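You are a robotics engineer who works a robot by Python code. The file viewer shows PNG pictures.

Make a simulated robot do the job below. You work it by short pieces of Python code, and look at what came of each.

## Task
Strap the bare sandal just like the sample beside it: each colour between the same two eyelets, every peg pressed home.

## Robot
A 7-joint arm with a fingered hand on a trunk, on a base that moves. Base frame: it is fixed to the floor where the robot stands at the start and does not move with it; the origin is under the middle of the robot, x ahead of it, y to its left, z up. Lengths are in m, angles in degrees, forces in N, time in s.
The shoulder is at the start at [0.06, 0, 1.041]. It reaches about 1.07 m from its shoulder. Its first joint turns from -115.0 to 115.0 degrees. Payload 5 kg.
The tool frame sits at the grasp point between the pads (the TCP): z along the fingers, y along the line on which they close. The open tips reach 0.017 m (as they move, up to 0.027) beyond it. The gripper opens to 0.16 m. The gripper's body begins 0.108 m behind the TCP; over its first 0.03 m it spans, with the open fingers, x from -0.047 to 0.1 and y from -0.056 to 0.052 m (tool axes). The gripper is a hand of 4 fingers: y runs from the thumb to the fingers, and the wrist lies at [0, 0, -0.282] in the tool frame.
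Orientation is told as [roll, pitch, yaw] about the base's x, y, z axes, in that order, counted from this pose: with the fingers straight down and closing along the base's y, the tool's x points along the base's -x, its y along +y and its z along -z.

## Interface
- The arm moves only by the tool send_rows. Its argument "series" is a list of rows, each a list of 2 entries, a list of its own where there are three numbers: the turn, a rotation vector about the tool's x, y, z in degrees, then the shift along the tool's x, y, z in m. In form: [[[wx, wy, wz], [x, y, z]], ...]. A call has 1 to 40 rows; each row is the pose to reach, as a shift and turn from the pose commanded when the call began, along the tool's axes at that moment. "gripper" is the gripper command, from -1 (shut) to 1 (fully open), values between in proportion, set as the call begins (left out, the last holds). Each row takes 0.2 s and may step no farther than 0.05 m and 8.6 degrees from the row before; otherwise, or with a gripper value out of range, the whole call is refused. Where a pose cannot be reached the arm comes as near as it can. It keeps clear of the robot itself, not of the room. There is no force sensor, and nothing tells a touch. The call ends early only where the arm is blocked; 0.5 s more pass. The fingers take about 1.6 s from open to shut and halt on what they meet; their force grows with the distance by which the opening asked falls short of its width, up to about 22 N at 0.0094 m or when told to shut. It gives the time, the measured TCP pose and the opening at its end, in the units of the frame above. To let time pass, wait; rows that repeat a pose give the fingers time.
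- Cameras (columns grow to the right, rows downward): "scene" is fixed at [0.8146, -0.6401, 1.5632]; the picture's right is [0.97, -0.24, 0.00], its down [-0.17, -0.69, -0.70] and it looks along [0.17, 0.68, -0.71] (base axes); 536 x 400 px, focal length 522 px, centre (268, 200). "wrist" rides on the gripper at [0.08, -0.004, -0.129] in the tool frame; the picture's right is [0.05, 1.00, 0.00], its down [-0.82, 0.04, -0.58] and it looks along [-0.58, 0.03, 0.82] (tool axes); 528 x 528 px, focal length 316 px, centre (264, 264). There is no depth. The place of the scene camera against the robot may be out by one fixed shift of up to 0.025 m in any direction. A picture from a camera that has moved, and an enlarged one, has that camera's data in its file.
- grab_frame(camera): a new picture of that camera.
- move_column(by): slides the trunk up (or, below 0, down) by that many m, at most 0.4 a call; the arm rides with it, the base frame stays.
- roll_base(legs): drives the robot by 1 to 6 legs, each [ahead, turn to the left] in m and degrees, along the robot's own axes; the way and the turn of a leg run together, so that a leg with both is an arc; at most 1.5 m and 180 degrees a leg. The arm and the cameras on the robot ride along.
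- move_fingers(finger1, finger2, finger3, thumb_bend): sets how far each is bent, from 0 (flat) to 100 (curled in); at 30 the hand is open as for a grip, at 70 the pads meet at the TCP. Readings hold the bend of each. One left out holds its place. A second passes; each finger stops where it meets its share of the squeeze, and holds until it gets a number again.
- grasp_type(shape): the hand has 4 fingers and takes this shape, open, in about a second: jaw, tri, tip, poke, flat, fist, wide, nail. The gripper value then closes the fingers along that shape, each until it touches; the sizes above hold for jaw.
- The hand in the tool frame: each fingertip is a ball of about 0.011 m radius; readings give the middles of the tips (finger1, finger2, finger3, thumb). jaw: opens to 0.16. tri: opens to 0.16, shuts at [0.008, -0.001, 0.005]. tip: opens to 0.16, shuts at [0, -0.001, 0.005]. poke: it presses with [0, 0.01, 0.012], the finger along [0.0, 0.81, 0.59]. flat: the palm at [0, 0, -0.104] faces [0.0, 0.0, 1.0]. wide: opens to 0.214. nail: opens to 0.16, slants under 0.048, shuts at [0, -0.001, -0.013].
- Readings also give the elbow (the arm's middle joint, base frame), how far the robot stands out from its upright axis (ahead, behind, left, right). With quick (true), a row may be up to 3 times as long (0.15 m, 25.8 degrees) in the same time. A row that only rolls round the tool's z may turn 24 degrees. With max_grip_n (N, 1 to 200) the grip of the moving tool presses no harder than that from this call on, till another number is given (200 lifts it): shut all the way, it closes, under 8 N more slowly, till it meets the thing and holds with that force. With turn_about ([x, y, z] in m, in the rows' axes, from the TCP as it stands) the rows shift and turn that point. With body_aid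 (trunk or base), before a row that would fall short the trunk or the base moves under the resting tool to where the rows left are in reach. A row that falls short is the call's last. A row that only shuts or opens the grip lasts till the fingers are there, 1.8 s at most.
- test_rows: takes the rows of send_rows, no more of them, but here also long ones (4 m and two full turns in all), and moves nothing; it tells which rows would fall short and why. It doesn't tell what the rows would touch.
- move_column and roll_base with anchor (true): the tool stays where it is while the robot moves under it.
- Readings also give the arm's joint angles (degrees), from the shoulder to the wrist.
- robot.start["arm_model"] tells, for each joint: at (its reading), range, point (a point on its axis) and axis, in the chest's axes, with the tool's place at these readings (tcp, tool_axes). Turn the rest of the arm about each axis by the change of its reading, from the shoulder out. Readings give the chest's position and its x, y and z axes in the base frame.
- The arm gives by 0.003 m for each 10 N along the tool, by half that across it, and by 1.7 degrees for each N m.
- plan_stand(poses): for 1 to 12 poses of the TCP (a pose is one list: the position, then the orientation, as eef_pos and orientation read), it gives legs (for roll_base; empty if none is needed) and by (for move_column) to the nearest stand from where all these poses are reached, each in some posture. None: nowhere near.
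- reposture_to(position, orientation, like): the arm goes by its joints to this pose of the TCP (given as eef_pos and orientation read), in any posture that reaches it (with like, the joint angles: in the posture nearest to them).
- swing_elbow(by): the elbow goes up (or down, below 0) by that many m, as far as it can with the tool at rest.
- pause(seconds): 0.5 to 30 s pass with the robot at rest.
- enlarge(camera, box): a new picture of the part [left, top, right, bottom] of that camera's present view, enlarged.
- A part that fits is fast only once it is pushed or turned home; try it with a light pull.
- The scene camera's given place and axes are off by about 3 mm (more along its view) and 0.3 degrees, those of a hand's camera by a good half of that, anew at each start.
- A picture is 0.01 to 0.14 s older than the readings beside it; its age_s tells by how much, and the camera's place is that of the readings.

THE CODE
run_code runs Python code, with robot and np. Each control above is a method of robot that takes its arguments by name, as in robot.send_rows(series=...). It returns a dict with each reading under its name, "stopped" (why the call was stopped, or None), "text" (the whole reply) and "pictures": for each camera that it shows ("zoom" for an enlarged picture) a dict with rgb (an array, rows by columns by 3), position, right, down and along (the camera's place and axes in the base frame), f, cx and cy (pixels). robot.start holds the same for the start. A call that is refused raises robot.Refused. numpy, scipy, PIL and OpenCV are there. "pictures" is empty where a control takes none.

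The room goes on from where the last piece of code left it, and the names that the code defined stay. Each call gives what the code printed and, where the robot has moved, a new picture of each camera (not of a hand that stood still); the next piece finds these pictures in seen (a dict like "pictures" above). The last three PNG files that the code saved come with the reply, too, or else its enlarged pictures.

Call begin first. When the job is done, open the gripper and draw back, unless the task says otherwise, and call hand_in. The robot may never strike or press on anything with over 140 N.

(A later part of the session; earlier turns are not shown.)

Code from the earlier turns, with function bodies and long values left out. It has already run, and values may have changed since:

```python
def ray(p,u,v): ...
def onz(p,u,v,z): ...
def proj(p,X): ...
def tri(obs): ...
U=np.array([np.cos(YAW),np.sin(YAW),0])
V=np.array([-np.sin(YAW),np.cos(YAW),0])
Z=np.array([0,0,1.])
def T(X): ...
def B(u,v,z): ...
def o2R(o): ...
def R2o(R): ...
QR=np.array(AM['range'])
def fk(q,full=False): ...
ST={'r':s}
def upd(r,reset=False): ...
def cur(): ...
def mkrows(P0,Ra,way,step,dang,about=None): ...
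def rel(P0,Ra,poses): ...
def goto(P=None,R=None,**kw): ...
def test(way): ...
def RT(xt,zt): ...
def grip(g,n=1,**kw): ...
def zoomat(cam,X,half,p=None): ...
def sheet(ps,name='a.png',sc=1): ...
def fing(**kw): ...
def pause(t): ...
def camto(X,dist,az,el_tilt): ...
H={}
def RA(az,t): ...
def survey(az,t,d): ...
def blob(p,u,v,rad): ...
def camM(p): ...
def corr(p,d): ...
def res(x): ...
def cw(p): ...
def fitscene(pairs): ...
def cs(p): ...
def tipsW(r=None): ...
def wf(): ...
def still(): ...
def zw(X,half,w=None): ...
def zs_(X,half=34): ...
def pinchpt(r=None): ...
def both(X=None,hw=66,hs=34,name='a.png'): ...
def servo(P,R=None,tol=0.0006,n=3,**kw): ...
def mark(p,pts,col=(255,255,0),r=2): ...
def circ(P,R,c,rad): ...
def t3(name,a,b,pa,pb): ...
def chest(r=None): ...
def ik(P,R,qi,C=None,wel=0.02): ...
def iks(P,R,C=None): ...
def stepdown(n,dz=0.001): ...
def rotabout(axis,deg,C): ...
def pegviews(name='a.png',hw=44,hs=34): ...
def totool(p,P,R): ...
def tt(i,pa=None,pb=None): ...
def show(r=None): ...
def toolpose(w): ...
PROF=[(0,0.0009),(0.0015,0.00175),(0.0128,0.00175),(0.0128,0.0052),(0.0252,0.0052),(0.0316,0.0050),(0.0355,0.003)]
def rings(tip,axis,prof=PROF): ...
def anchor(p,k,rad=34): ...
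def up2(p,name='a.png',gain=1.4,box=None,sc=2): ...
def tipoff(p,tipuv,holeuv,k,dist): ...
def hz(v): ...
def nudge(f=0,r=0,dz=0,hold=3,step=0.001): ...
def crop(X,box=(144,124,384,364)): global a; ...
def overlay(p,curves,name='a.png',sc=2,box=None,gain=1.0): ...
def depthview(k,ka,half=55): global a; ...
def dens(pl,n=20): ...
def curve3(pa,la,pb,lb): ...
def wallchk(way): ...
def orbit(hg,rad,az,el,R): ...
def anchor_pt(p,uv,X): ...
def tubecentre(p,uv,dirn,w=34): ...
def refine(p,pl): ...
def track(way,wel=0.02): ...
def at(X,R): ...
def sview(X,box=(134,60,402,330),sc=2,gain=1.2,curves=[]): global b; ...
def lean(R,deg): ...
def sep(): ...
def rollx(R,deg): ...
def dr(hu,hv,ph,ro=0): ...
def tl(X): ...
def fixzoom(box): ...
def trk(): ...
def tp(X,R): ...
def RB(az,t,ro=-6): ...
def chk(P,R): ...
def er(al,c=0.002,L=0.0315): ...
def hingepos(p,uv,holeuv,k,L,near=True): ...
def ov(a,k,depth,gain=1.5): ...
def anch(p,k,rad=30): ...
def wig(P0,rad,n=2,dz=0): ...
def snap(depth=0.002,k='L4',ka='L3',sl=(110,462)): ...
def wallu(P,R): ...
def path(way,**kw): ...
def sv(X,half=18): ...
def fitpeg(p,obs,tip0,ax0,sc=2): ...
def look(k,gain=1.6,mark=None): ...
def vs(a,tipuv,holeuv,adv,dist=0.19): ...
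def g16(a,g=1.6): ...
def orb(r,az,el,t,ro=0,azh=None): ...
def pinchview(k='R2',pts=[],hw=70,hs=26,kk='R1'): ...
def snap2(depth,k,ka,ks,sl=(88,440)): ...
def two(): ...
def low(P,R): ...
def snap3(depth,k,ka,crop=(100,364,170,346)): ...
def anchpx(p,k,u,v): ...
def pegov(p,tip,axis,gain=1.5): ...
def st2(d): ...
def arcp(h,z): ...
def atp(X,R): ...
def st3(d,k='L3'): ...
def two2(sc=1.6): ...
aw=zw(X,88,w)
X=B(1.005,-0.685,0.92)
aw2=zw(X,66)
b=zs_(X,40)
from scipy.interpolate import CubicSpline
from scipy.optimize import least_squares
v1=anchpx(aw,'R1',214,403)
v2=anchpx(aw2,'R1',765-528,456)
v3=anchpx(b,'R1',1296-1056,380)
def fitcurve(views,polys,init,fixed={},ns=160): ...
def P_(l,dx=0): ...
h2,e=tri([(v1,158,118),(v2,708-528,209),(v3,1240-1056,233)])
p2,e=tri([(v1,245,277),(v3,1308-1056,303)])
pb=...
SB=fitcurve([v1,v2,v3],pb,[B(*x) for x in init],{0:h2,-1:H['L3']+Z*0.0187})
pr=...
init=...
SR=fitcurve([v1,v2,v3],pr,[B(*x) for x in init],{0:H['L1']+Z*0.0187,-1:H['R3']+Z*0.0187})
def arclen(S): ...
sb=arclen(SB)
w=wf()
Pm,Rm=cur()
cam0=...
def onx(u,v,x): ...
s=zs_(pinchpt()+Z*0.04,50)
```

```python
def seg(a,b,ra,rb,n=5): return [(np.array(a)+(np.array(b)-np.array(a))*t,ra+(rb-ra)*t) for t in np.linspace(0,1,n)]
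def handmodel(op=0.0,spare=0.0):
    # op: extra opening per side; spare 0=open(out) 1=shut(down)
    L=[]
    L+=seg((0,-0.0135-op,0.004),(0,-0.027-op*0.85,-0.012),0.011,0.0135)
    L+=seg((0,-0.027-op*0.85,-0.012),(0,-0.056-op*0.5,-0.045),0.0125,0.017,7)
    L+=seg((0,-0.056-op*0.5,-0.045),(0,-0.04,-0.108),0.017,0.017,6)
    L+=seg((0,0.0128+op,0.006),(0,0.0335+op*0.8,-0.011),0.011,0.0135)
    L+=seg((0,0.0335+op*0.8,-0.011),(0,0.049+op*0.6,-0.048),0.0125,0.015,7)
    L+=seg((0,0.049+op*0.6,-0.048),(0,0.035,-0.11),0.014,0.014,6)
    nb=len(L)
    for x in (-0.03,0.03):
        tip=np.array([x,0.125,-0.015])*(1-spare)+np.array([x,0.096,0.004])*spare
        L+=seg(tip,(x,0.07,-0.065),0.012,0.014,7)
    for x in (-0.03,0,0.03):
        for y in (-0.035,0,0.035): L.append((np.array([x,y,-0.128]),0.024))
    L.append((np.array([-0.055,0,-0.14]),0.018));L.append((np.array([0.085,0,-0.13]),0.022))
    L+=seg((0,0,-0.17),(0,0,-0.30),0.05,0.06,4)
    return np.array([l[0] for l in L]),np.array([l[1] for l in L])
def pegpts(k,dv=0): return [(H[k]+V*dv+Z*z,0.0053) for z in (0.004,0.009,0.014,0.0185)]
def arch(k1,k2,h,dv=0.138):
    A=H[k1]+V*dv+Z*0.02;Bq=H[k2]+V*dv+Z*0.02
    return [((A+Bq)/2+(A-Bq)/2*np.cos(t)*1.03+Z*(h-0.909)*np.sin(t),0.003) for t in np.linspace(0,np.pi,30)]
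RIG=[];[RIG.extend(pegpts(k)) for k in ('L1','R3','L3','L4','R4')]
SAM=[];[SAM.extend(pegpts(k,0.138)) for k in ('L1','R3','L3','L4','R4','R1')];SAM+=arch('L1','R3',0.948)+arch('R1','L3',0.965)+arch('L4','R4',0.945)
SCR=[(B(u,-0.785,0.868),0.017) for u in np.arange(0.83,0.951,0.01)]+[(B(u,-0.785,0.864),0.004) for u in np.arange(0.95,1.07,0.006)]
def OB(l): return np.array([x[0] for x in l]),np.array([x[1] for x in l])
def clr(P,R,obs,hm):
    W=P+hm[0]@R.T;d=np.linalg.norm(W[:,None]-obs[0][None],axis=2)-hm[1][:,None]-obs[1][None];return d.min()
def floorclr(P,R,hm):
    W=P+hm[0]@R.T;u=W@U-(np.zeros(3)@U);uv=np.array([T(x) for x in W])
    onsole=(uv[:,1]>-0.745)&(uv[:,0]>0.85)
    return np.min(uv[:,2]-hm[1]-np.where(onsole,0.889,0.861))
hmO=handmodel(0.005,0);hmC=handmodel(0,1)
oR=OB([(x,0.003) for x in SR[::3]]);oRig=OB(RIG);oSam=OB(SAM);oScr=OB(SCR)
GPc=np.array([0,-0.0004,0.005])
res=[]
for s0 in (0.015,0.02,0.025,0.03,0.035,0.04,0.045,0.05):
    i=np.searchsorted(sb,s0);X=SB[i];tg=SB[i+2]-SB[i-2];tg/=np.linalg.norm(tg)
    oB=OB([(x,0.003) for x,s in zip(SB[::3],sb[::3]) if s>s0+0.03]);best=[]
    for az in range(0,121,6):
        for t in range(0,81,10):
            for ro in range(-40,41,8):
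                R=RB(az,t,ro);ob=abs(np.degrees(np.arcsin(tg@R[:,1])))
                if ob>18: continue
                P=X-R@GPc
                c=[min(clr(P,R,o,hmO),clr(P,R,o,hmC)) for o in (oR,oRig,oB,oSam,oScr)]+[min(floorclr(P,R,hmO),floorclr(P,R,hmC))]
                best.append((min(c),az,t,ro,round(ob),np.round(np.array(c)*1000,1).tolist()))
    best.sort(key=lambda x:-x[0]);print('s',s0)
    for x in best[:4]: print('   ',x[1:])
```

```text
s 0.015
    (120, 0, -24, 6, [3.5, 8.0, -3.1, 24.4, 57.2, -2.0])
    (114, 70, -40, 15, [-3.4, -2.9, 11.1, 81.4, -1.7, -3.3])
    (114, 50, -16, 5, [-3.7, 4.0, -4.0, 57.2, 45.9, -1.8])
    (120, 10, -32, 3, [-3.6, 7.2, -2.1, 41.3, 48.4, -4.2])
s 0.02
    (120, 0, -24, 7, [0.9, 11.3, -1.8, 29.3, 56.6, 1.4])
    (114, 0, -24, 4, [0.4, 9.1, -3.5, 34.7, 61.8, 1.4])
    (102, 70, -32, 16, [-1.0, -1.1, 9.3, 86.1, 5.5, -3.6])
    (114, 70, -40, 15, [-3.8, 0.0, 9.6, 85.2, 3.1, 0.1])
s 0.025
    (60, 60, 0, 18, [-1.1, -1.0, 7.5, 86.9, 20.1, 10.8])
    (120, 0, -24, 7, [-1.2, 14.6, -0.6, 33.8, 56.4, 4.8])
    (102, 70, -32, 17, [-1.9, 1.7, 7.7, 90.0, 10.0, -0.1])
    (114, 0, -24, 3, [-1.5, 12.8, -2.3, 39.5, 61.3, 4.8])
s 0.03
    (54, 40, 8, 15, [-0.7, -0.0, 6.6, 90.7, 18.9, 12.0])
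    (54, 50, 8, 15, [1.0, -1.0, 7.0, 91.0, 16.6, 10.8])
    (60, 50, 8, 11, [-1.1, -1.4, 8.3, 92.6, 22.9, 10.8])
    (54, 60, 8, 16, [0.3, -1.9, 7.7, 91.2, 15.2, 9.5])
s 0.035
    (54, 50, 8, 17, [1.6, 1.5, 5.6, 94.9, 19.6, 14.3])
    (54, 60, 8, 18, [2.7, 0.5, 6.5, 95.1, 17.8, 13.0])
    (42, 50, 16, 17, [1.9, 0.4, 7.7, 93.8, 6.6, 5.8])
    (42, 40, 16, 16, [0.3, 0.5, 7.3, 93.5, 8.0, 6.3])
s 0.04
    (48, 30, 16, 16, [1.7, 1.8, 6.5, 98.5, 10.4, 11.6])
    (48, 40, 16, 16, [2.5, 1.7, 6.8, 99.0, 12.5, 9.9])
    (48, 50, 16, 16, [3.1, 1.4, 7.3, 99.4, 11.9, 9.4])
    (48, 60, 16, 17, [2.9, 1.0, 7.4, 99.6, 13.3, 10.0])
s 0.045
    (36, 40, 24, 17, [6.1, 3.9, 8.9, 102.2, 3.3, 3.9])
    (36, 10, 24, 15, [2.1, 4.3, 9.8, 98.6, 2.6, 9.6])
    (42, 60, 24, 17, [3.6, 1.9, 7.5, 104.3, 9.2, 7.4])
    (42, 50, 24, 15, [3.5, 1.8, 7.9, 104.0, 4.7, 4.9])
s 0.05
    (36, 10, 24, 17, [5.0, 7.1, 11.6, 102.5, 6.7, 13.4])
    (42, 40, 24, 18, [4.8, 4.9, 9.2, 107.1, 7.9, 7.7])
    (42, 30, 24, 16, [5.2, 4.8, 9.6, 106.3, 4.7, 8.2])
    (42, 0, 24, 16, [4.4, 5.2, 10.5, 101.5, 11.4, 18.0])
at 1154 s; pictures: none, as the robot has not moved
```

```python
s0=0.037
i=np.searchsorted(sb,s0);X0=SB[i];tg=SB[i+2]-SB[i-2];tg/=np.linalg.norm(tg)
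oBall=OB([(x,0.003) for x in SB[::2]]+[(h2+(p2-h2)*t,0.0052 if t<0.6 else 0.002) for t in np.linspace(0,1,8)])
hmO=handmodel(0.007,0)
for az,t,ro in [(52,45,10),(50,35,12),(50,25,12),(54,55,8),(48,40,14)]:
    R=RB(az,t,ro);P=X0-R@GPc
    print((az,t,ro),'obl',np.degrees(np.arcsin(tg@R[:,1])).round(),'tangent in tool',(R.T@tg).round(2))
    for nm,dv in dict(z=-R[:,2],heel=-hz(R[:,0]),mid=-R[:,2]*0.9-R[:,0]*0.4).items():
        dv=dv/np.linalg.norm(dv)
        print('   ',nm,[[round(clr(P+dv*k,R,o,hmO)*1000,1) for o in (oR,oRig,oBall)] for k in (0,0.008,0.016,0.03)])
R=RB(52,45,10);P=X0-R@GPc
print([ (R.T@(SB[np.searchsorted(sb,s)]-X0)*1000).round().tolist() for s in (0,0.02,0.05,0.06,0.07,0.08,0.1)])
test([(P-R[:,2]*0.06,R),(P,R)]);track([(P-R[:,2]*0.06,R),(P,R)])
```

```text
(52, 45, 10) obl 18.0 tangent in tool [ 0.13  0.3  -0.94]
    z [[np.float64(1.3), np.float64(1.6), np.float64(5.4)], [np.float64(4.0), np.float64(7.5), np.float64(2.1)], [np.float64(6.8), np.float64(13.8), np.float64(-1.1)], [np.float64(12.3), np.float64(24.8), np.float64(0.2)]]
    heel [[np.float64(1.3), np.float64(1.6), np.float64(5.4)], [np.float64(7.1), np.float64(4.9), np.float64(4.0)], [np.float64(12.1), np.float64(9.9), np.float64(5.5)], [np.float64(23.1), np.float64(20.8), np.float64(13.6)]]
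    mid [[np.float64(1.3), np.float64(1.6), np.float64(5.4)], [np.float64(6.8), np.float64(6.1), np.float64(3.3)], [np.float64(12.2), np.float64(11.6), np.float64(3.1)], [np.float64(22.0), np.float64(22.0), np.float64(8.8)]]
(50, 35, 12) obl 17.0 tangent in tool [-0.02  0.29 -0.96]
    z [[np.float64(0.8), np.float64(1.2), np.float64(5.5)], [np.float64(2.7), np.float64(7.4), np.float64(2.3)], [np.float64(4.7), np.float64(13.8), np.float64(-1.4)], [np.float64(9.0), np.float64(25.0), np.float64(-2.4)]]
    heel [[np.float64(0.8), np.float64(1.2), np.float64(5.5)], [np.float64(6.8), np.float64(4.6), np.float64(4.4)], [np.float64(11.9), np.float64(9.7), np.float64(6.1)], [np.float64(23.2), np.float64(21.1), np.float64(14.4)]]
    mid [[np.float64(0.8), np.float64(1.2), np.float64(5.5)], [np.float64(5.7), np.float64(6.3), np.float64(3.1)], [np.float64(10.6), np.float64(12.2), np.float64(2.1)], [np.float64(19.5), np.float64(23.1), np.float64(6.4)]]
(50, 25, 12) obl 17.0 tangent in tool [-0.17  0.29 -0.94]
    z [[np.float64(-0.4), np.float64(1.5), np.float64(5.5)], [np.float64(0.6), np.float64(7.8), np.float64(2.2)], [np.float64(1.9), np.float64(14.2), np.float64(-1.8)], [np.float64(5.2), np.float64(25.5), np.float64(-5.4)]]
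    heel [[np.float64(-0.4), np.float64(1.5), np.float64(5.5)], [np.float64(6.7), np.float64(4.5), np.float64(4.7)], [np.float64(11.7), np.float64(9.5), np.float64(6.7)], [np.float64(22.8), np.float64(20.7), np.float64(15.2)]]
    mid [[np.float64(-0.4), np.float64(1.5), np.float64(5.5)], [np.float64(3.7), np.float64(7.0), np.float64(2.8)], [np.float64(8.1), np.float64(13.1), np.float64(0.8)], [np.float64(16.2), np.float64(24.2), np.float64(3.5)]]
(54, 55, 8) obl 19.0 tangent in tool [ 0.27  0.32 -0.91]
    z [[np.float64(2.1), np.float64(1.6), np.float64(5.2)], [np.float64(5.6), np.float64(7.2), np.float64(2.0)], [np.float64(8.8), np.float64(13.3), np.float64(-0.3)], [np.float64(15.6), np.float64(24.1), np.float64(2.9)]]
    heel [[np.float64(2.1), np.float64(1.6), np.float64(5.2)], [np.float64(7.2), np.float64(5.0), np.float64(3.6)], [np.float64(12.1), np.float64(10.0), np.float64(5.0)], [np.float64(22.8), np.float64(20.6), np.float64(13.0)]]
    mid [[np.float64(2.1), np.float64(1.6), np.float64(5.2)], [np.float64(7.6), np.float64(5.5), np.float64(3.5)], [np.float64(12.8), np.float64(10.6), np.float64(4.2)], [np.float64(22.8), np.float64(20.6), np.float64(11.2)]]
(48, 40, 14) obl 16.0 tangent in tool [ 0.07  0.27 -0.96]
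    z [[np.float64(1.9), np.float64(0.2), np.float64(5.6)], [np.float64(4.5), np.float64(6.4), np.float64(2.6)], [np.float64(6.7), np.float64(12.9), np.float64(-0.5)], [np.float64(11.3), np.float64(24.1), np.float64(-0.3)]]
    heel [[np.float64(1.9), np.float64(0.2), np.float64(5.6)], [np.float64(6.6), np.float64(4.4), np.float64(4.2)], [np.float64(12.0), np.float64(9.8), np.float64(5.8)], [np.float64(23.7), np.float64(21.6), np.float64(14.0)]]
    mid [[np.float64(1.9), np.float64(0.2), np.float64(5.6)], [np.float64(7.5), np.float64(5.4), np.float64(3.6)], [np.float64(12.5), np.float64(11.4), np.float64(3.2)], [np.float64(21.6), np.float64(22.3), np.float64(8.3)]]
[[-3.0, -10.0, 36.0], [-1.0, -4.0, 17.0], [3.0, 5.0, -12.0], [7.0, 10.0, -19.0], [14.0, 17.0, -23.0], [21.0, 22.0, -22.0], [33.0, 28.0, -9.0]]
every row is in reach
fingertips at the last pose, as now bent (base frame): [[1.319, -0.227, 0.939], [1.21, -0.221, 0.917], [1.31, -0.269, 0.897], [1.171, -0.218, 0.923]]
9.0 47.0 [19.  34.4  0.  86.1 -8.2 68.6 -0.5] 0.0
18.0 49.0 [ 23.6  35.7   0.   88.4   3.9  66.5 -13.4] 0.0
28.0 50.0 [ 28.   38.5   0.   89.1  14.4  68.  -27.4] 0.0
37.0 51.0 [ 32.   42.8   0.   88.4  22.2  72.6 -41.1] 0.0
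46.0 52.0 [ 35.5  48.3   0.   86.1  27.   79.7 -53.5] 0.0
46.0 52.0 [ 33.5  49.8   0.   86.8  29.9  76.5 -53.3] 0.0
46.0 52.0 [ 31.5  51.6   0.   87.2  32.8  73.6 -53.3] 0.0
at 1154 s; pictures: scene, wrist
```

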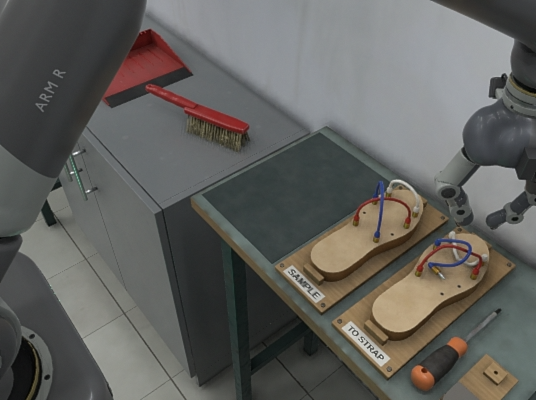

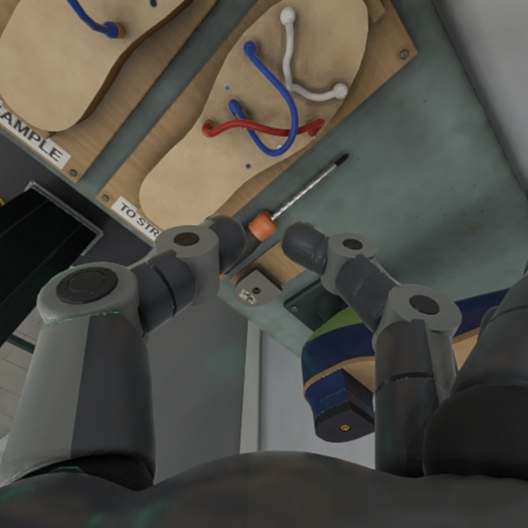

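```python
Rg=RB(50,40,11);Pg=X0-Rg@GPc;fwg=hz(Rg[:,0])
OFF=U*0.0012-V*0.001
path([(Pg-fwg*0.04+Z*0.07+OFF,Rg)],step=0.015,dang=4,quiet=True)
path([(Pg-fwg*0.032+Z*0.003+OFF,Rg)],step=0.006,hold=3)
w=wf();a=zw(X0,100,w)
Xi=[SB[np.searchsorted(sb,s)] for s in (s0,)]
sheet([overlay(a,[SB[::3],SR[::3]],name=None,sc=1,gain=1.4)],'a.png');print(T(pinchpt()),T(X0))
```

```text
t 1160.0 uvz [ 0.9709 -0.7205  0.9251] ori [-11.3, 40.0, -105.9] gap 0.0165 stop None q [23.7, 49.9, -13.1, 89.0, 35.1, 78.6, -55.1] | cmd-meas [ 2.3595 -2.8391  1.2524] 0.31
    elbow [ 0.6729 -0.6969  1.4022]
[ 0.9714 -0.7167  0.9215] [ 0.9936 -0.6946  0.9197]
at 1160 s; pictures: scene, wrist, a.png
```

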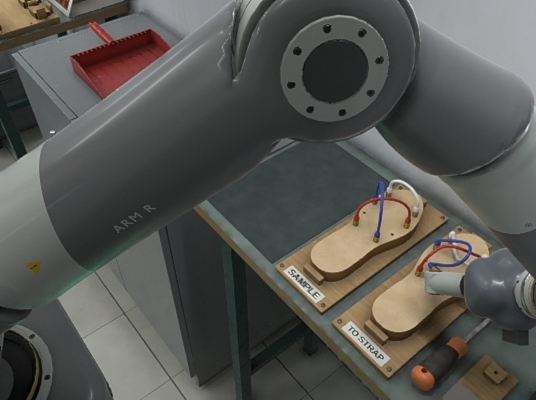

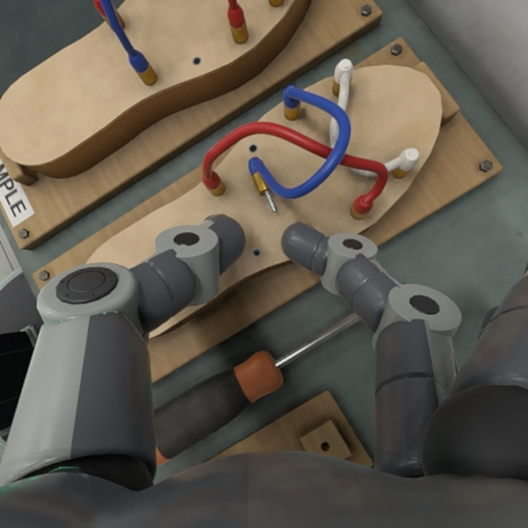

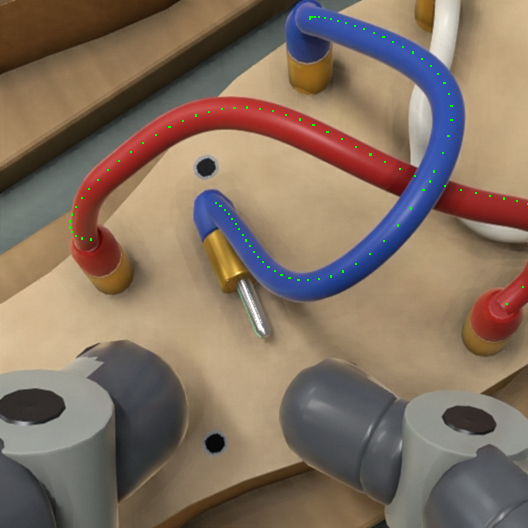

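```python
a1=anchpx(a,'R1',215,443);a2=anchpx(a,'L2',206,167)
sh=(a1['position']+a2['position'])/2-a['position']
err=X0-(pinchpt()+sh);print(T(err)*1000)
goto(ST['P']+err-fwg*0.010,step=0.003,hold=3)
a0=zw(X0,80)
goto(ST['P']+fwg*0.010,step=0.002,hold=3)
a=zw(X0,80)
def pv(a,k,uv,pts):
    a1=anchpx(a,k,*uv);sh=a1['position']-a['position'];tw=tipsW()+sh
    return overlay(a1,[[tw[1]+(tw[3]-tw[1])*s for s in np.linspace(0,1,20)],pts],name=None,sc=1,gain=1.4)
sheet([g16(a0,1.3),g16(a,1.3)],'a.png');print(T(pinchpt()+sh),T(X0),proj(a,H['R1']),proj(a,H['L2']))
```

```text
shift [1.  0.6 0. ]
shift [0.9 0.7 0. ]
[21.2616 21.4952 -1.8869]
t 1162.1 uvz [ 0.9879 -0.7088  0.9252] ori [-11.3, 40.0, -105.9] gap 0.0165 stop None q [21.5, 50.8, -13.9, 87.4, 36.3, 78.7, -53.7] | cmd-meas [ 0.2076 -0.7149 -0.7344] 0.31
    elbow [ 0.6841 -0.6887  1.3937]
t 1163.8 uvz [ 0.9933 -0.7023  0.9242] ori [-11.3, 40.0, -105.9] gap 0.0165 stop None q [20.8, 51.0, -13.8, 87.0, 36.7, 78.3, -53.0] | cmd-meas [1.2745 0.4872 0.2656] 0.31
    elbow [ 0.6849 -0.6854  1.3938]
[ 0.9947 -0.6979  0.9206] [ 0.9936 -0.6946  0.9197] [212.8235 458.7041] [203.0429 104.1564]
at 1164 s; pictures: scene, wrist, a.png
```

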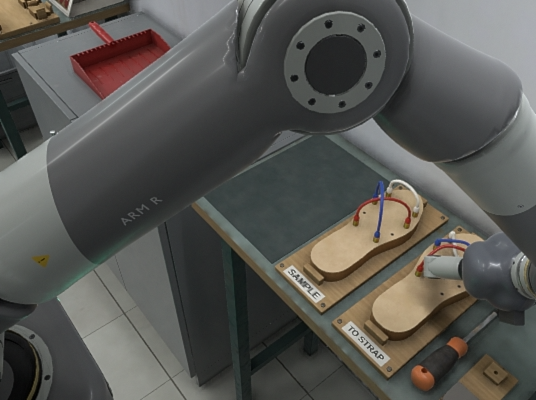

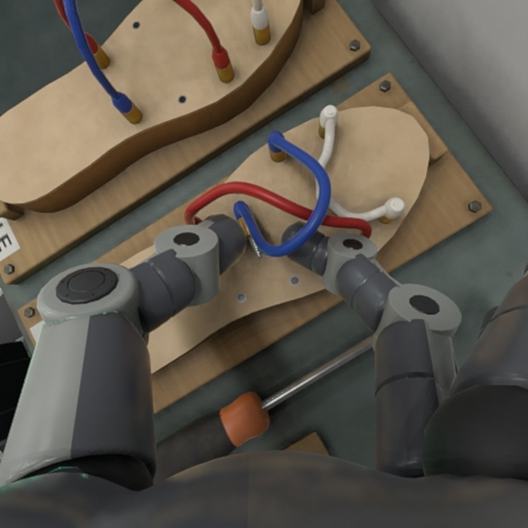

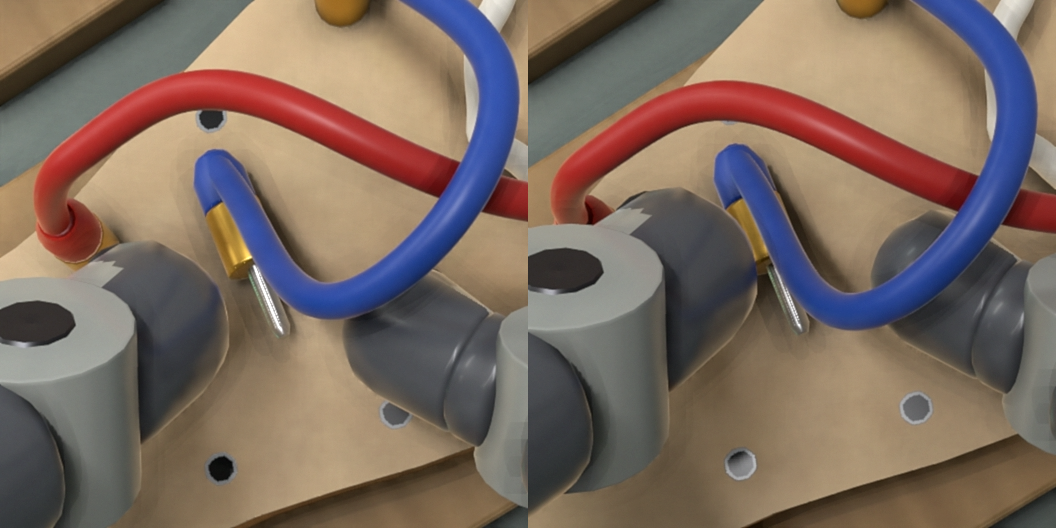

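```python
a1=anchpx(a,'R1',212,465);sh=a1['position']-a['position']
Pm,Rm=cur();pp=pinchpt()+sh
for s in (0.025,0.03,0.035,0.04,0.045): print(s,(Rm.T@(SB[np.searchsorted(sb,s)]-pp)*1000).round(1))
tw=tipsW()+sh
sheet([overlay(a1,[SB[:70:2],[tw[1]+(tw[3]-tw[1])*s for s in np.linspace(0,1,20)]],name=None,sc=1.5,gain=1.3)],'a.png')
```

```text
shift [0.7 0.9 0. ]
0.025 [ 0.7 -5.4 14.1]
0.03 [ 0.6 -4.1  9.2]
0.035 [ 0.7 -2.8  4.3]
0.04 [ 1.  -1.2 -0.5]
0.045 [ 1.7  0.6 -5.2]
at 1164 s; pictures: a.png
```

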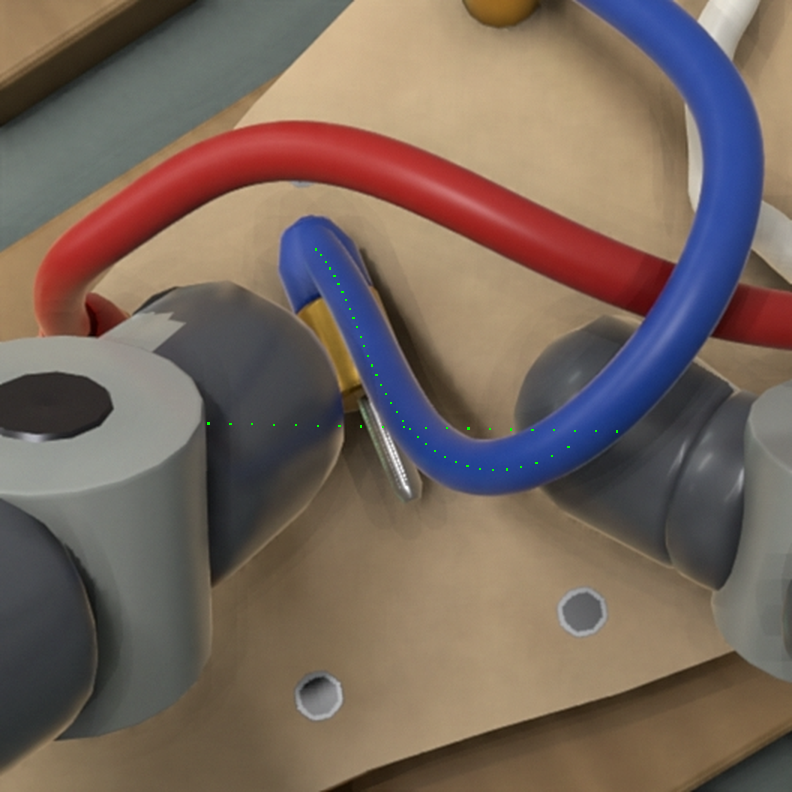

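```python
goto(ST['P']+ST['R']@np.array([0.0007,-0.002,0.003]),step=0.001,hold=3)
grip(-0.88,3,max_grip_n=8)
a0=zw(pinchpt(),80)
grip(-1,5,max_grip_n=8)
a=zw(pinchpt(),80)
sheet([g16(a0,1.3),g16(a,1.3)],'a.png');print(sep(),T(pinchpt()))
```

```text
t 1165.5 uvz [ 0.9912 -0.6971  0.9231] ori [-11.3, 40.0, -105.9] gap 0.0165 stop None q [20.6, 50.9, -13.6, 87.6, 37.2, 77.7, -53.0] | cmd-meas [ 2.8494 -1.459  -0.1481] 0.31
    elbow [ 0.6891 -0.6816  1.396 ]
grip -0.88 gap 0.0099 bend [2.0, 68.0, 4.0, 68.0] tips [[0.0304, 0.1251, -0.0139], [0.0, 0.0154, 0.0055], [-0.0301, 0.1209, -0.0104], [-0.0006, -0.0186, 0.004]] None
grip -1 gap 0.0 bend [18.0, 69.0, 17.0, 70.0] tips [[0.03, 0.1056, 0.0005], [0.0007, 0.0109, 0.008], [-0.0303, 0.1063, 0.0002], [0.0002, -0.0145, 0.0052]] None
25.6 [ 0.9916 -0.6919  0.9188]
at 1169 s; pictures: scene, wrist, a.png
```

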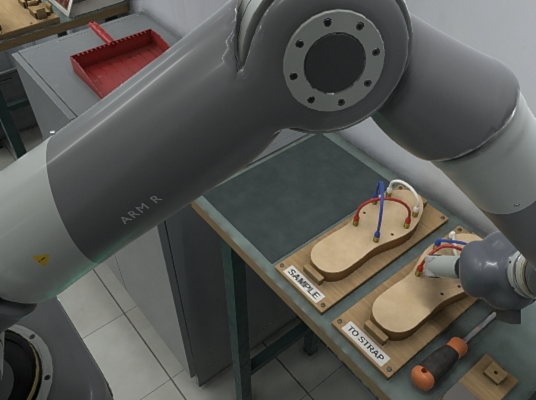

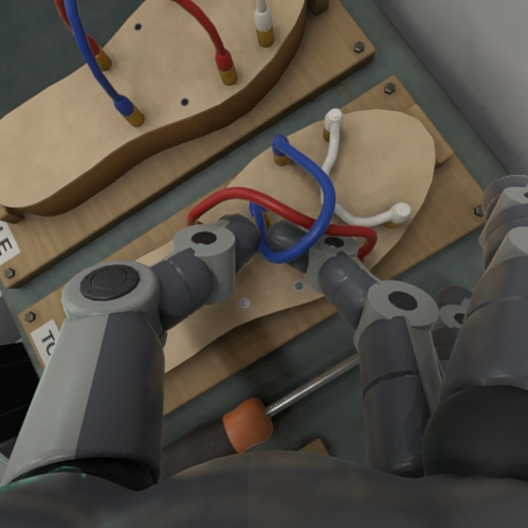

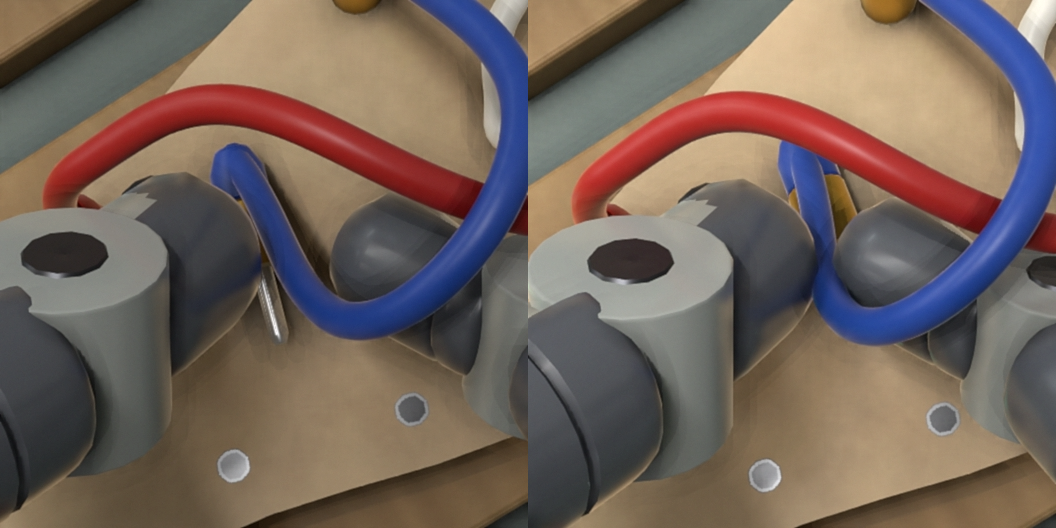

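```python
grip(-1,2,max_grip_n=12)
Xp=ST['P']+ST['R']@GPc;print(T(Xp))
def atg(X,R): return X-R@GPc,R
ims=[]
for X,R in [(B(0.987,-0.701,0.927),RB(50,30,6)),(B(0.980,-0.705,0.933),RB(49,15,0)),(B(0.974,-0.707,0.936),RB(48,0,-5))]:
    goto(*atg(X,R),step=0.002,dang=2,hold=2);ims.append(g16(zw(pinchpt(),110),1.3))
b=zs_(B(0.985,-0.70,0.92),44)
sheet(ims,'a.png');sheet([b],'b.png');print(sep())
```

```text
grip -1 gap 0.0 bend [27.0, 69.0, 25.0, 70.0] tips [[0.0303, 0.0952, 0.0049], [0.0001, 0.0116, 0.0071], [-0.0298, 0.0968, 0.0048], [0.0002, -0.0145, 0.0052]] None
[ 0.995  -0.6953  0.9193]
t 1171.9 uvz [ 0.9848 -0.7023  0.9302] ori [-6.5, 30.1, -105.9] gap 0.0 stop None q [13.1, 45.6, -19.1, 92.6, 36.4, 68.4, -43.6] | cmd-meas [ 1.3021 -1.1454  1.0702] 0.47
    elbow [ 0.6786 -0.641   1.4235]
t 1174.5 uvz [ 0.9794 -0.7057  0.9376] ori [-0.3, 15.1, -106.7] gap 0.0 stop None q [-0.6, 42.1, -28.5, 95.6, 29.5, 58.4, -26.1] | cmd-meas [ 0.0173 -0.5329  0.2296] 0.33
    elbow [ 0.6716 -0.5766  1.4436]
t 1176.8 uvz [ 0.9735 -0.7069  0.9417] ori [4.7, 0.2, -107.7] gap 0.0 stop None q [-14.8, 44.5, -38.7, 94.8, 18.0, 56.1, -9.0] | cmd-meas [ 0.447  -0.116  -0.6842] 0.41
    elbow [ 0.6761 -0.5085  1.4333]
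26.2
at 1177 s; pictures: scene, wrist, a.png, b.png
```

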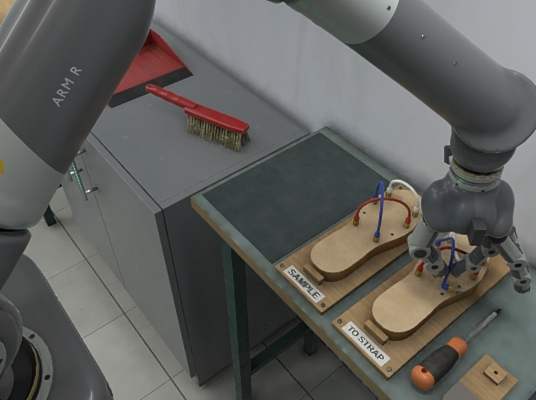

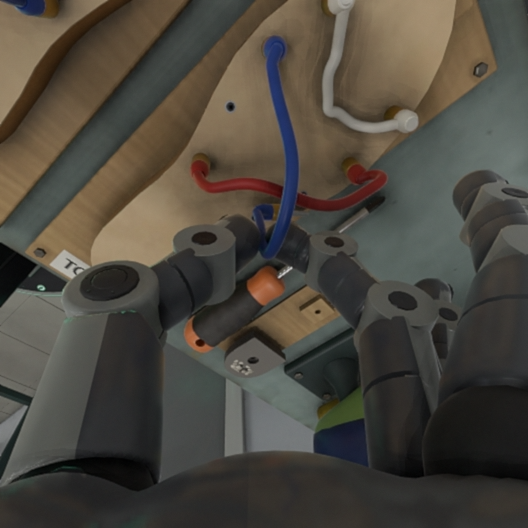

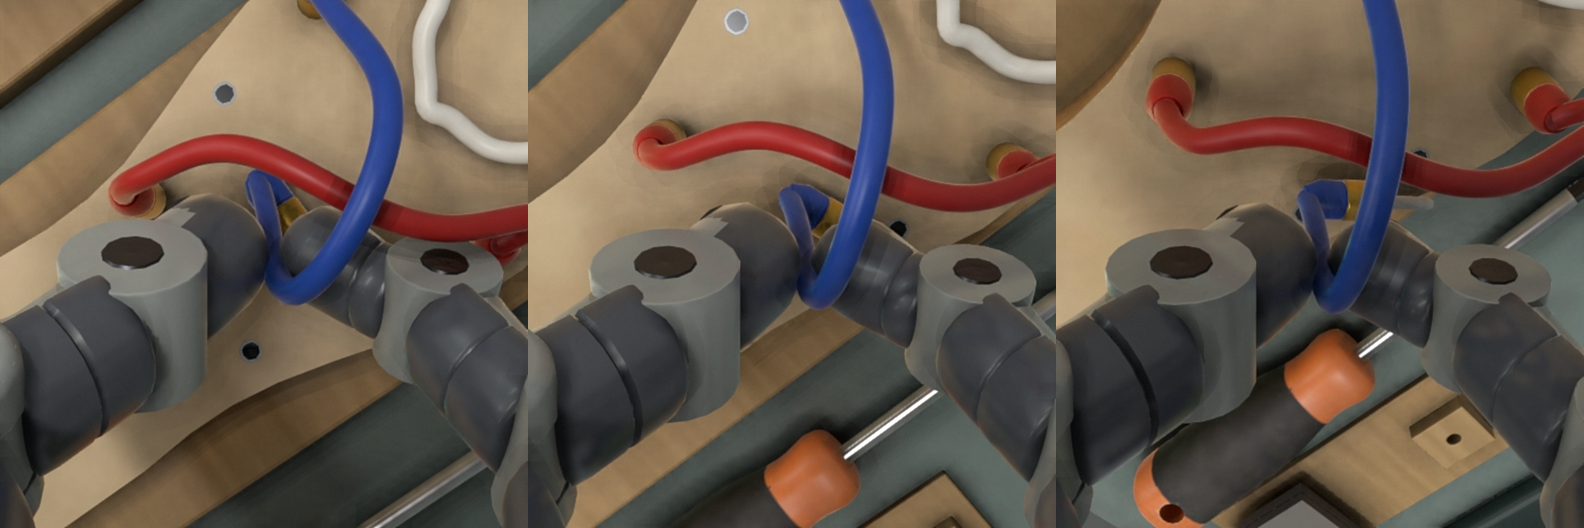

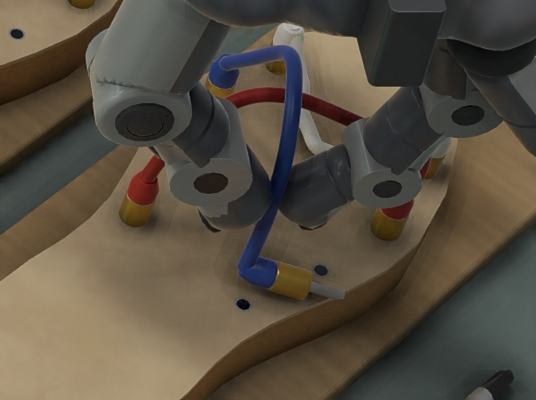

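```python
E=[onz(v1,u,v,0.889) for u,v in [(525,262),(440,324),(380,360),(300,405),(250,435),(200,472),(150,524)]]
print([T(x).round(4).tolist()[:2] for x in E])
goto(*atg(B(0.976,-0.710,0.950),RB(48,-8,-5)),step=0.002,dang=2,hold=1,quiet=True)
goto(*atg(B(0.978,-0.714,0.962),RB(48,-15,-5)),step=0.002,dang=2,hold=4)
b=zs_(B(0.98,-0.71,0.92),44);a=zw(pinchpt()-Z*0.02,110)
sheet([g16(a,1.3),overlay(b,[E],name=None,sc=1)],'a.png');print(sep())
```

```text
[[1.0354, -0.7369], [1.0149, -0.7344], [1.0007, -0.7313], [0.9813, -0.7265], [0.9685, -0.7237], [0.9542, -0.7219], [0.9369, -0.7227]]
t 1181.4 uvz [ 0.9795 -0.7119  0.967 ] ori [4.8, -14.9, -107.7] gap 0.0 stop None q [-21.5, 51.3, -45.7, 84.3, 2.2, 70.6, -2.0] | cmd-meas [-0.6382 -1.1301 -0.1551] 0.33
    elbow [ 0.6939 -0.4702  1.4012]
26.2
at 1181 s; pictures: scene, wrist, a.png
```

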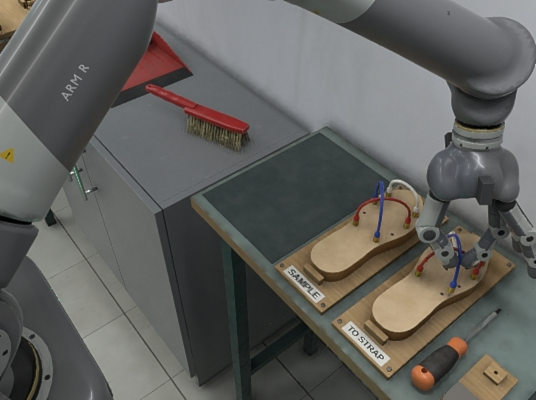

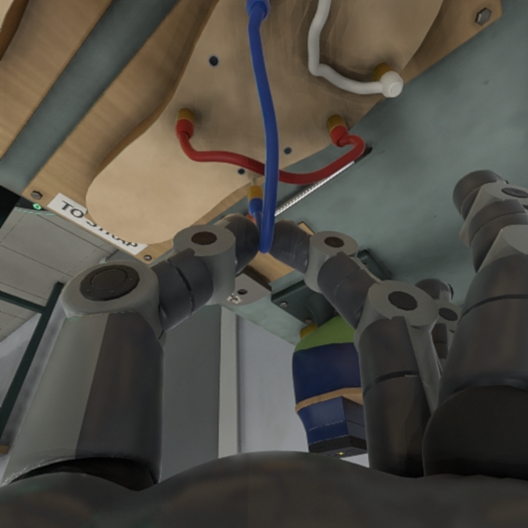

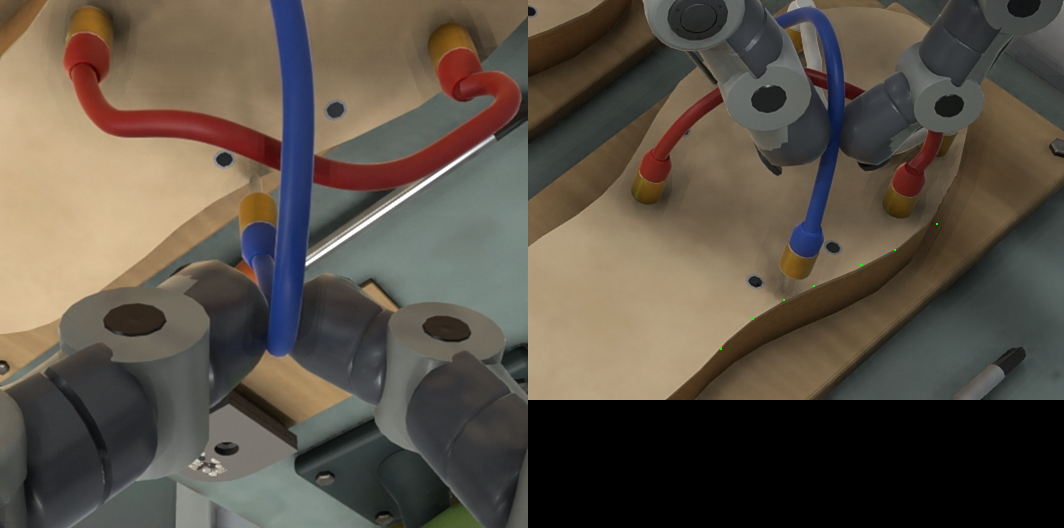

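```python
a1=anchpx(a,'R1',224,160);b1=anchpx(b,'R1',755-528,282)
X2=t3('tip2',a1,b1,(256,178),(787,292));X2c=t3('collar/boot',a1,b1,(258,236),(804,248))
tgt=B(0.973,-0.7325,0)
e=tgt-X2;e[2]=0;print(T(e))
goto(ST['P']+e,step=0.002,hold=3,quiet=True)
b0=zs_(B(0.98,-0.72,0.905),40)
goto(ST['P']-Z*0.016,step=0.002,hold=3)
b=zs_(B(0.98,-0.72,0.905),40);a=zw(pinchpt()-Z*0.02,110)
sheet([g16(a,1.3),b0,b],'a.png');print(sep())
```

```text
shift [0.5 0.3 0. ]
shift [0.2 0.  0. ]
tip2 [ 0.9708 -0.7225  0.8906] [0.2543 0.2543]
collar/boot [ 0.9704 -0.7221  0.9159] [0.3049 0.3049]
[ 0.0022 -0.01    0.    ]
t 1185.7 uvz [ 0.9793 -0.7224  0.9503] ori [4.8, -14.9, -107.7] gap 0.0 stop None q [-20.7, 53.1, -46.1, 84.2, 4.6, 69.1, -3.2] | cmd-meas [ 1.6936 -0.6314  0.5449] 0.33
    elbow [ 0.7026 -0.4689  1.3888]
26.2
at 1186 s; pictures: scene, wrist, a.png
```

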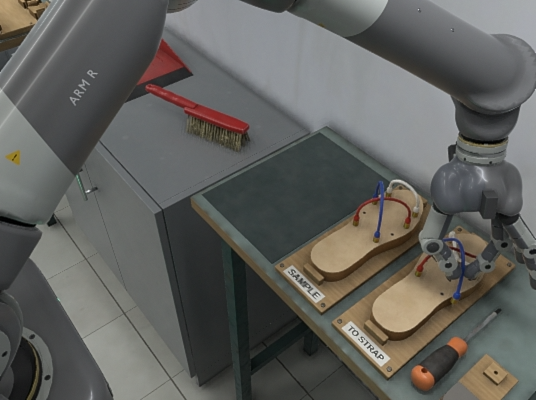

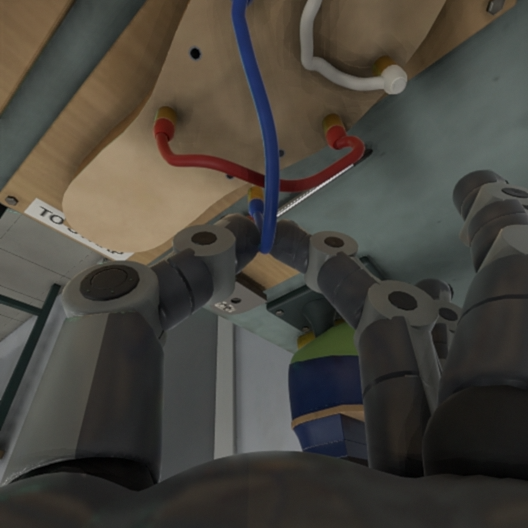

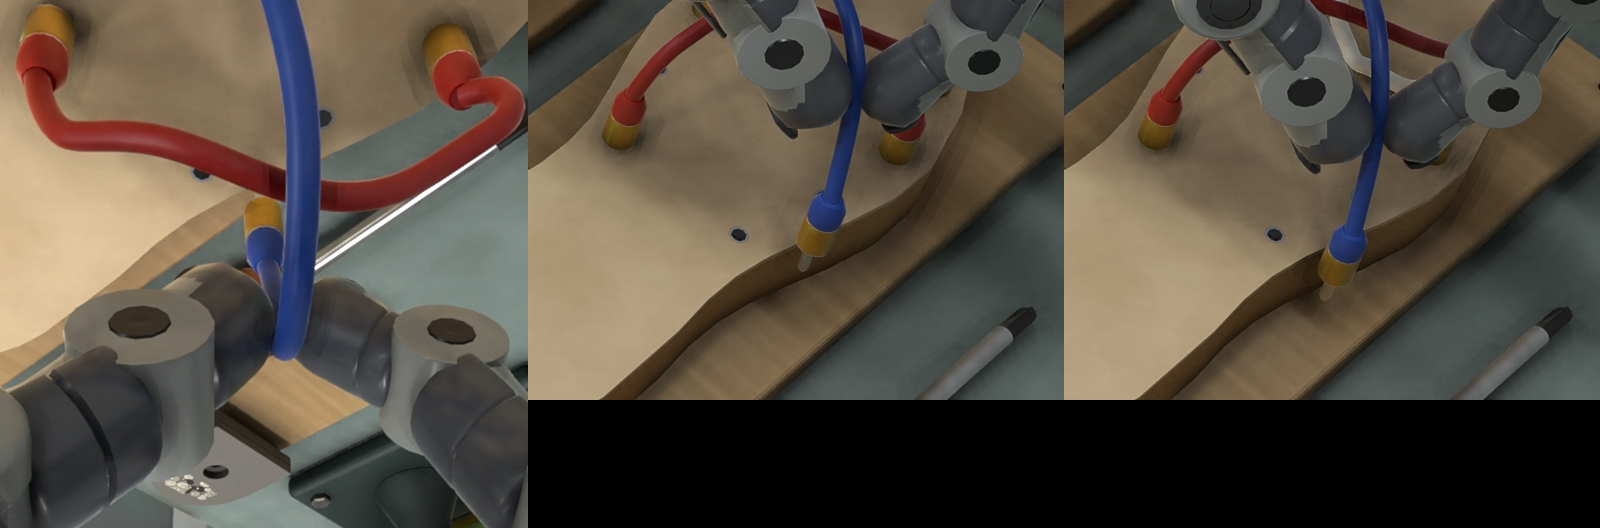

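```python
goto(ST['P']-Z*0.011+hz(ST['R'][:,0])*0.001,step=0.002,hold=3)
b0=zs_(B(0.98,-0.72,0.91),40)
grip(-0.87,4)
robot.pause(seconds=1)
b=zs_(B(0.98,-0.72,0.91),40);a=zw(pinchpt()-Z*0.02,110)
sheet([g16(a,1.3),b0,b],'a.png');print(sep())
```

```text
t 1187.7 uvz [ 0.9823 -0.7199  0.9397] ori [4.8, -14.9, -107.7] gap 0.0 stop None q [-20.5, 54.2, -45.5, 83.9, 5.3, 68.2, -2.6] | cmd-meas [-0.6356 -2.3681  0.1449] 0.33
    elbow [ 0.7087 -0.4721  1.3835]
grip -0.87 gap 0.0106 bend [1.0, 67.0, 2.0, 67.0] tips [[0.0295, 0.1245, -0.0149], [0.0001, 0.0162, 0.0059], [-0.0298, 0.1235, -0.0153], [-0.0002, -0.018, 0.0047]] None
34.2
at 1190 s; pictures: scene, wrist, a.png
```

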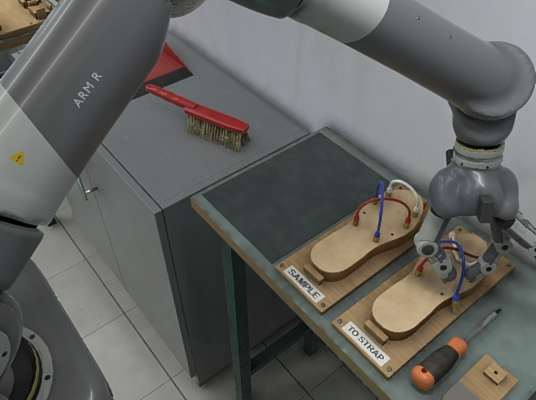

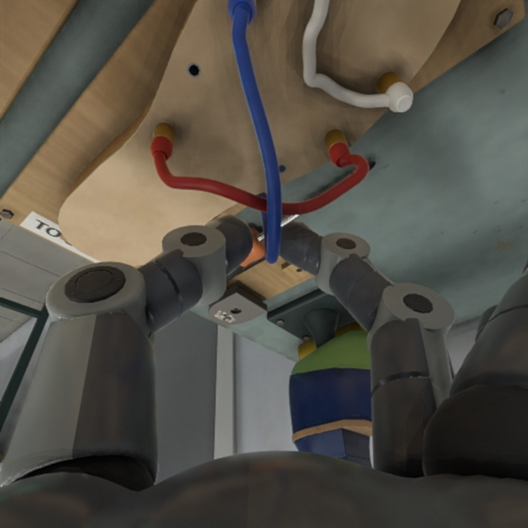

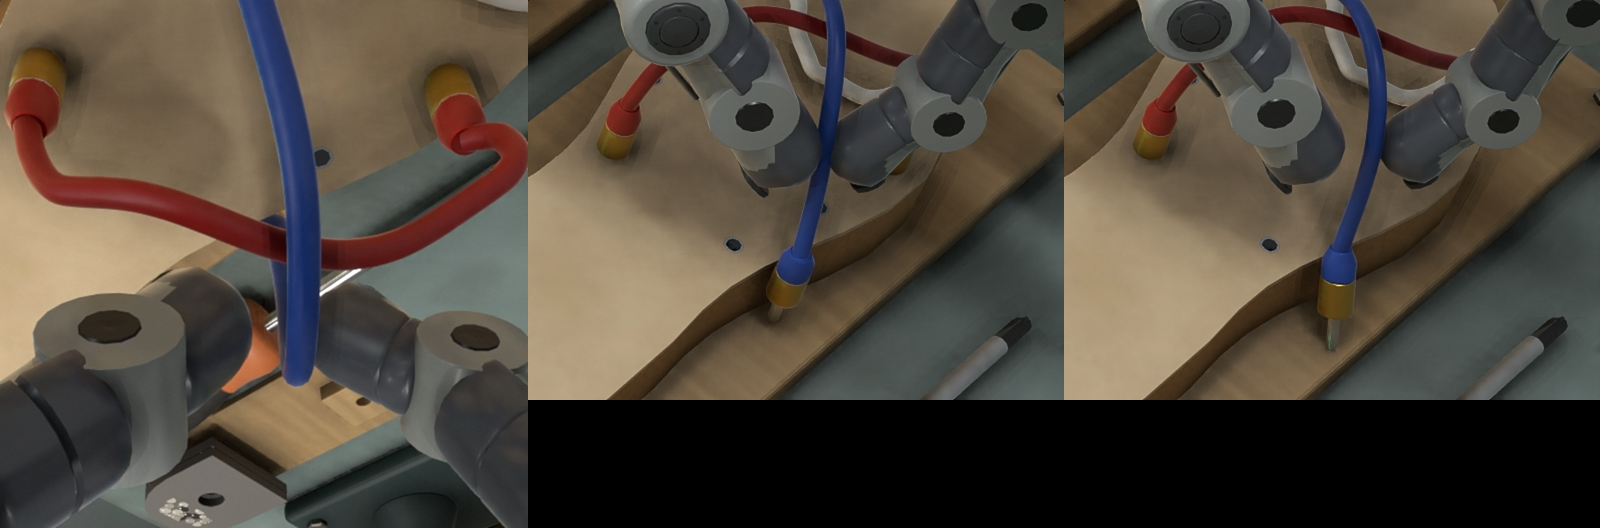

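```python
Xb=B(0.973,-0.729,0.895)
a=zw(Xb,44);b=zs_(Xb+Z*0.005,24)
sheet([g16(a,1.6),g16(b,1.3)],'a.png');print(proj(a,H['R2']),proj(a,H['R1']),proj(b,H['R1']))
```

```text
[418.5451  28.2653] [109.0977 161.8782] [160.0343 191.5251]
at 1190 s; pictures: a.png
```

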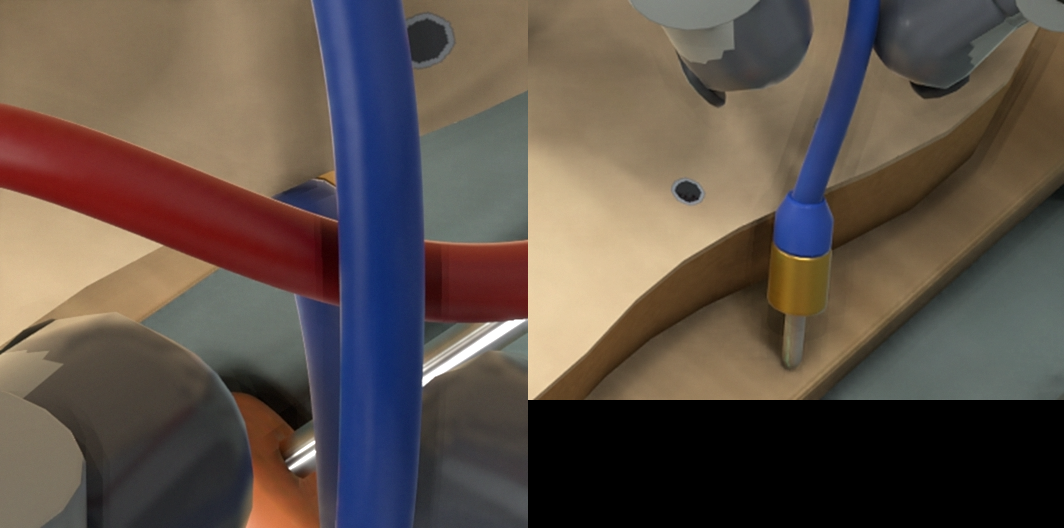

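```python
b1=anchpx(b,'R1',688-528,191.5)
Xtip=onz(b1,790-528,363,0.8625);print('tip',T(Xtip))
o,d_=ray(b1,806-528,198)
ts=np.linspace(0.7,1.1,4001);Pr=o+ts[:,None]*d_;dd=np.linalg.norm(Pr-Xtip,axis=1)
idx=np.where(np.diff(np.sign(dd-0.034)))[0];print([T(Pr[i]) for i in idx],dd.min())
Xtop=Pr[idx[0]];axp=(Xtop-Xtip)/np.linalg.norm(Xtop-Xtip);print(T(axp))
hng=Xtop-axp*0.004
for uv in [(822,165),(838,110),(855,55),(864,10)]:
    o,d_=ray(b1,uv[0]-528,uv[1]);print(uv,[T(onz(b1,uv[0]-528,uv[1],z)).round(4).tolist() for z in (0.90,0.91,0.92,0.93,0.94)])
print(T(tipsW()[1]),T(tipsW()[3]))
sheet([overlay(b1,rings(Xtip-axp*0.0015,axp,PROF),name=None,sc=1.5,gain=1.2)],'a.png')
```

```text
shift [ 0. -0.  0.]
tip [ 0.9707 -0.7413  0.8625]
[array([ 0.9802, -0.7284,  0.8925]), array([ 0.9979, -0.7221,  0.8692])] 0.03054422474234321
[0.28   0.3814 0.881 ]
(822, 165) [[0.9827, -0.7277, 0.9], [0.975, -0.7304, 0.91], [0.9673, -0.7331, 0.92], [0.9596, -0.7359, 0.93], [0.9518, -0.7386, 0.94]]
(838, 110) [[0.995, -0.722, 0.9], [0.9871, -0.7248, 0.91], [0.9792, -0.7276, 0.92], [0.9713, -0.7304, 0.93], [0.9634, -0.7332, 0.94]]
(855, 55) [[1.0078, -0.7162, 0.9], [0.9997, -0.7191, 0.91], [0.9916, -0.722, 0.92], [0.9835, -0.7249, 0.93], [0.9754, -0.7278, 0.94]]
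(864, 10) [[1.0177, -0.7108, 0.9], [1.0094, -0.7138, 0.91], [1.0012, -0.7167, 0.92], [0.9929, -0.7197, 0.93], [0.9847, -0.7227, 0.94]]
[ 0.994  -0.7319  0.9354] [ 0.9682 -0.7095  0.9339]
at 1190 s; pictures: a.png
```

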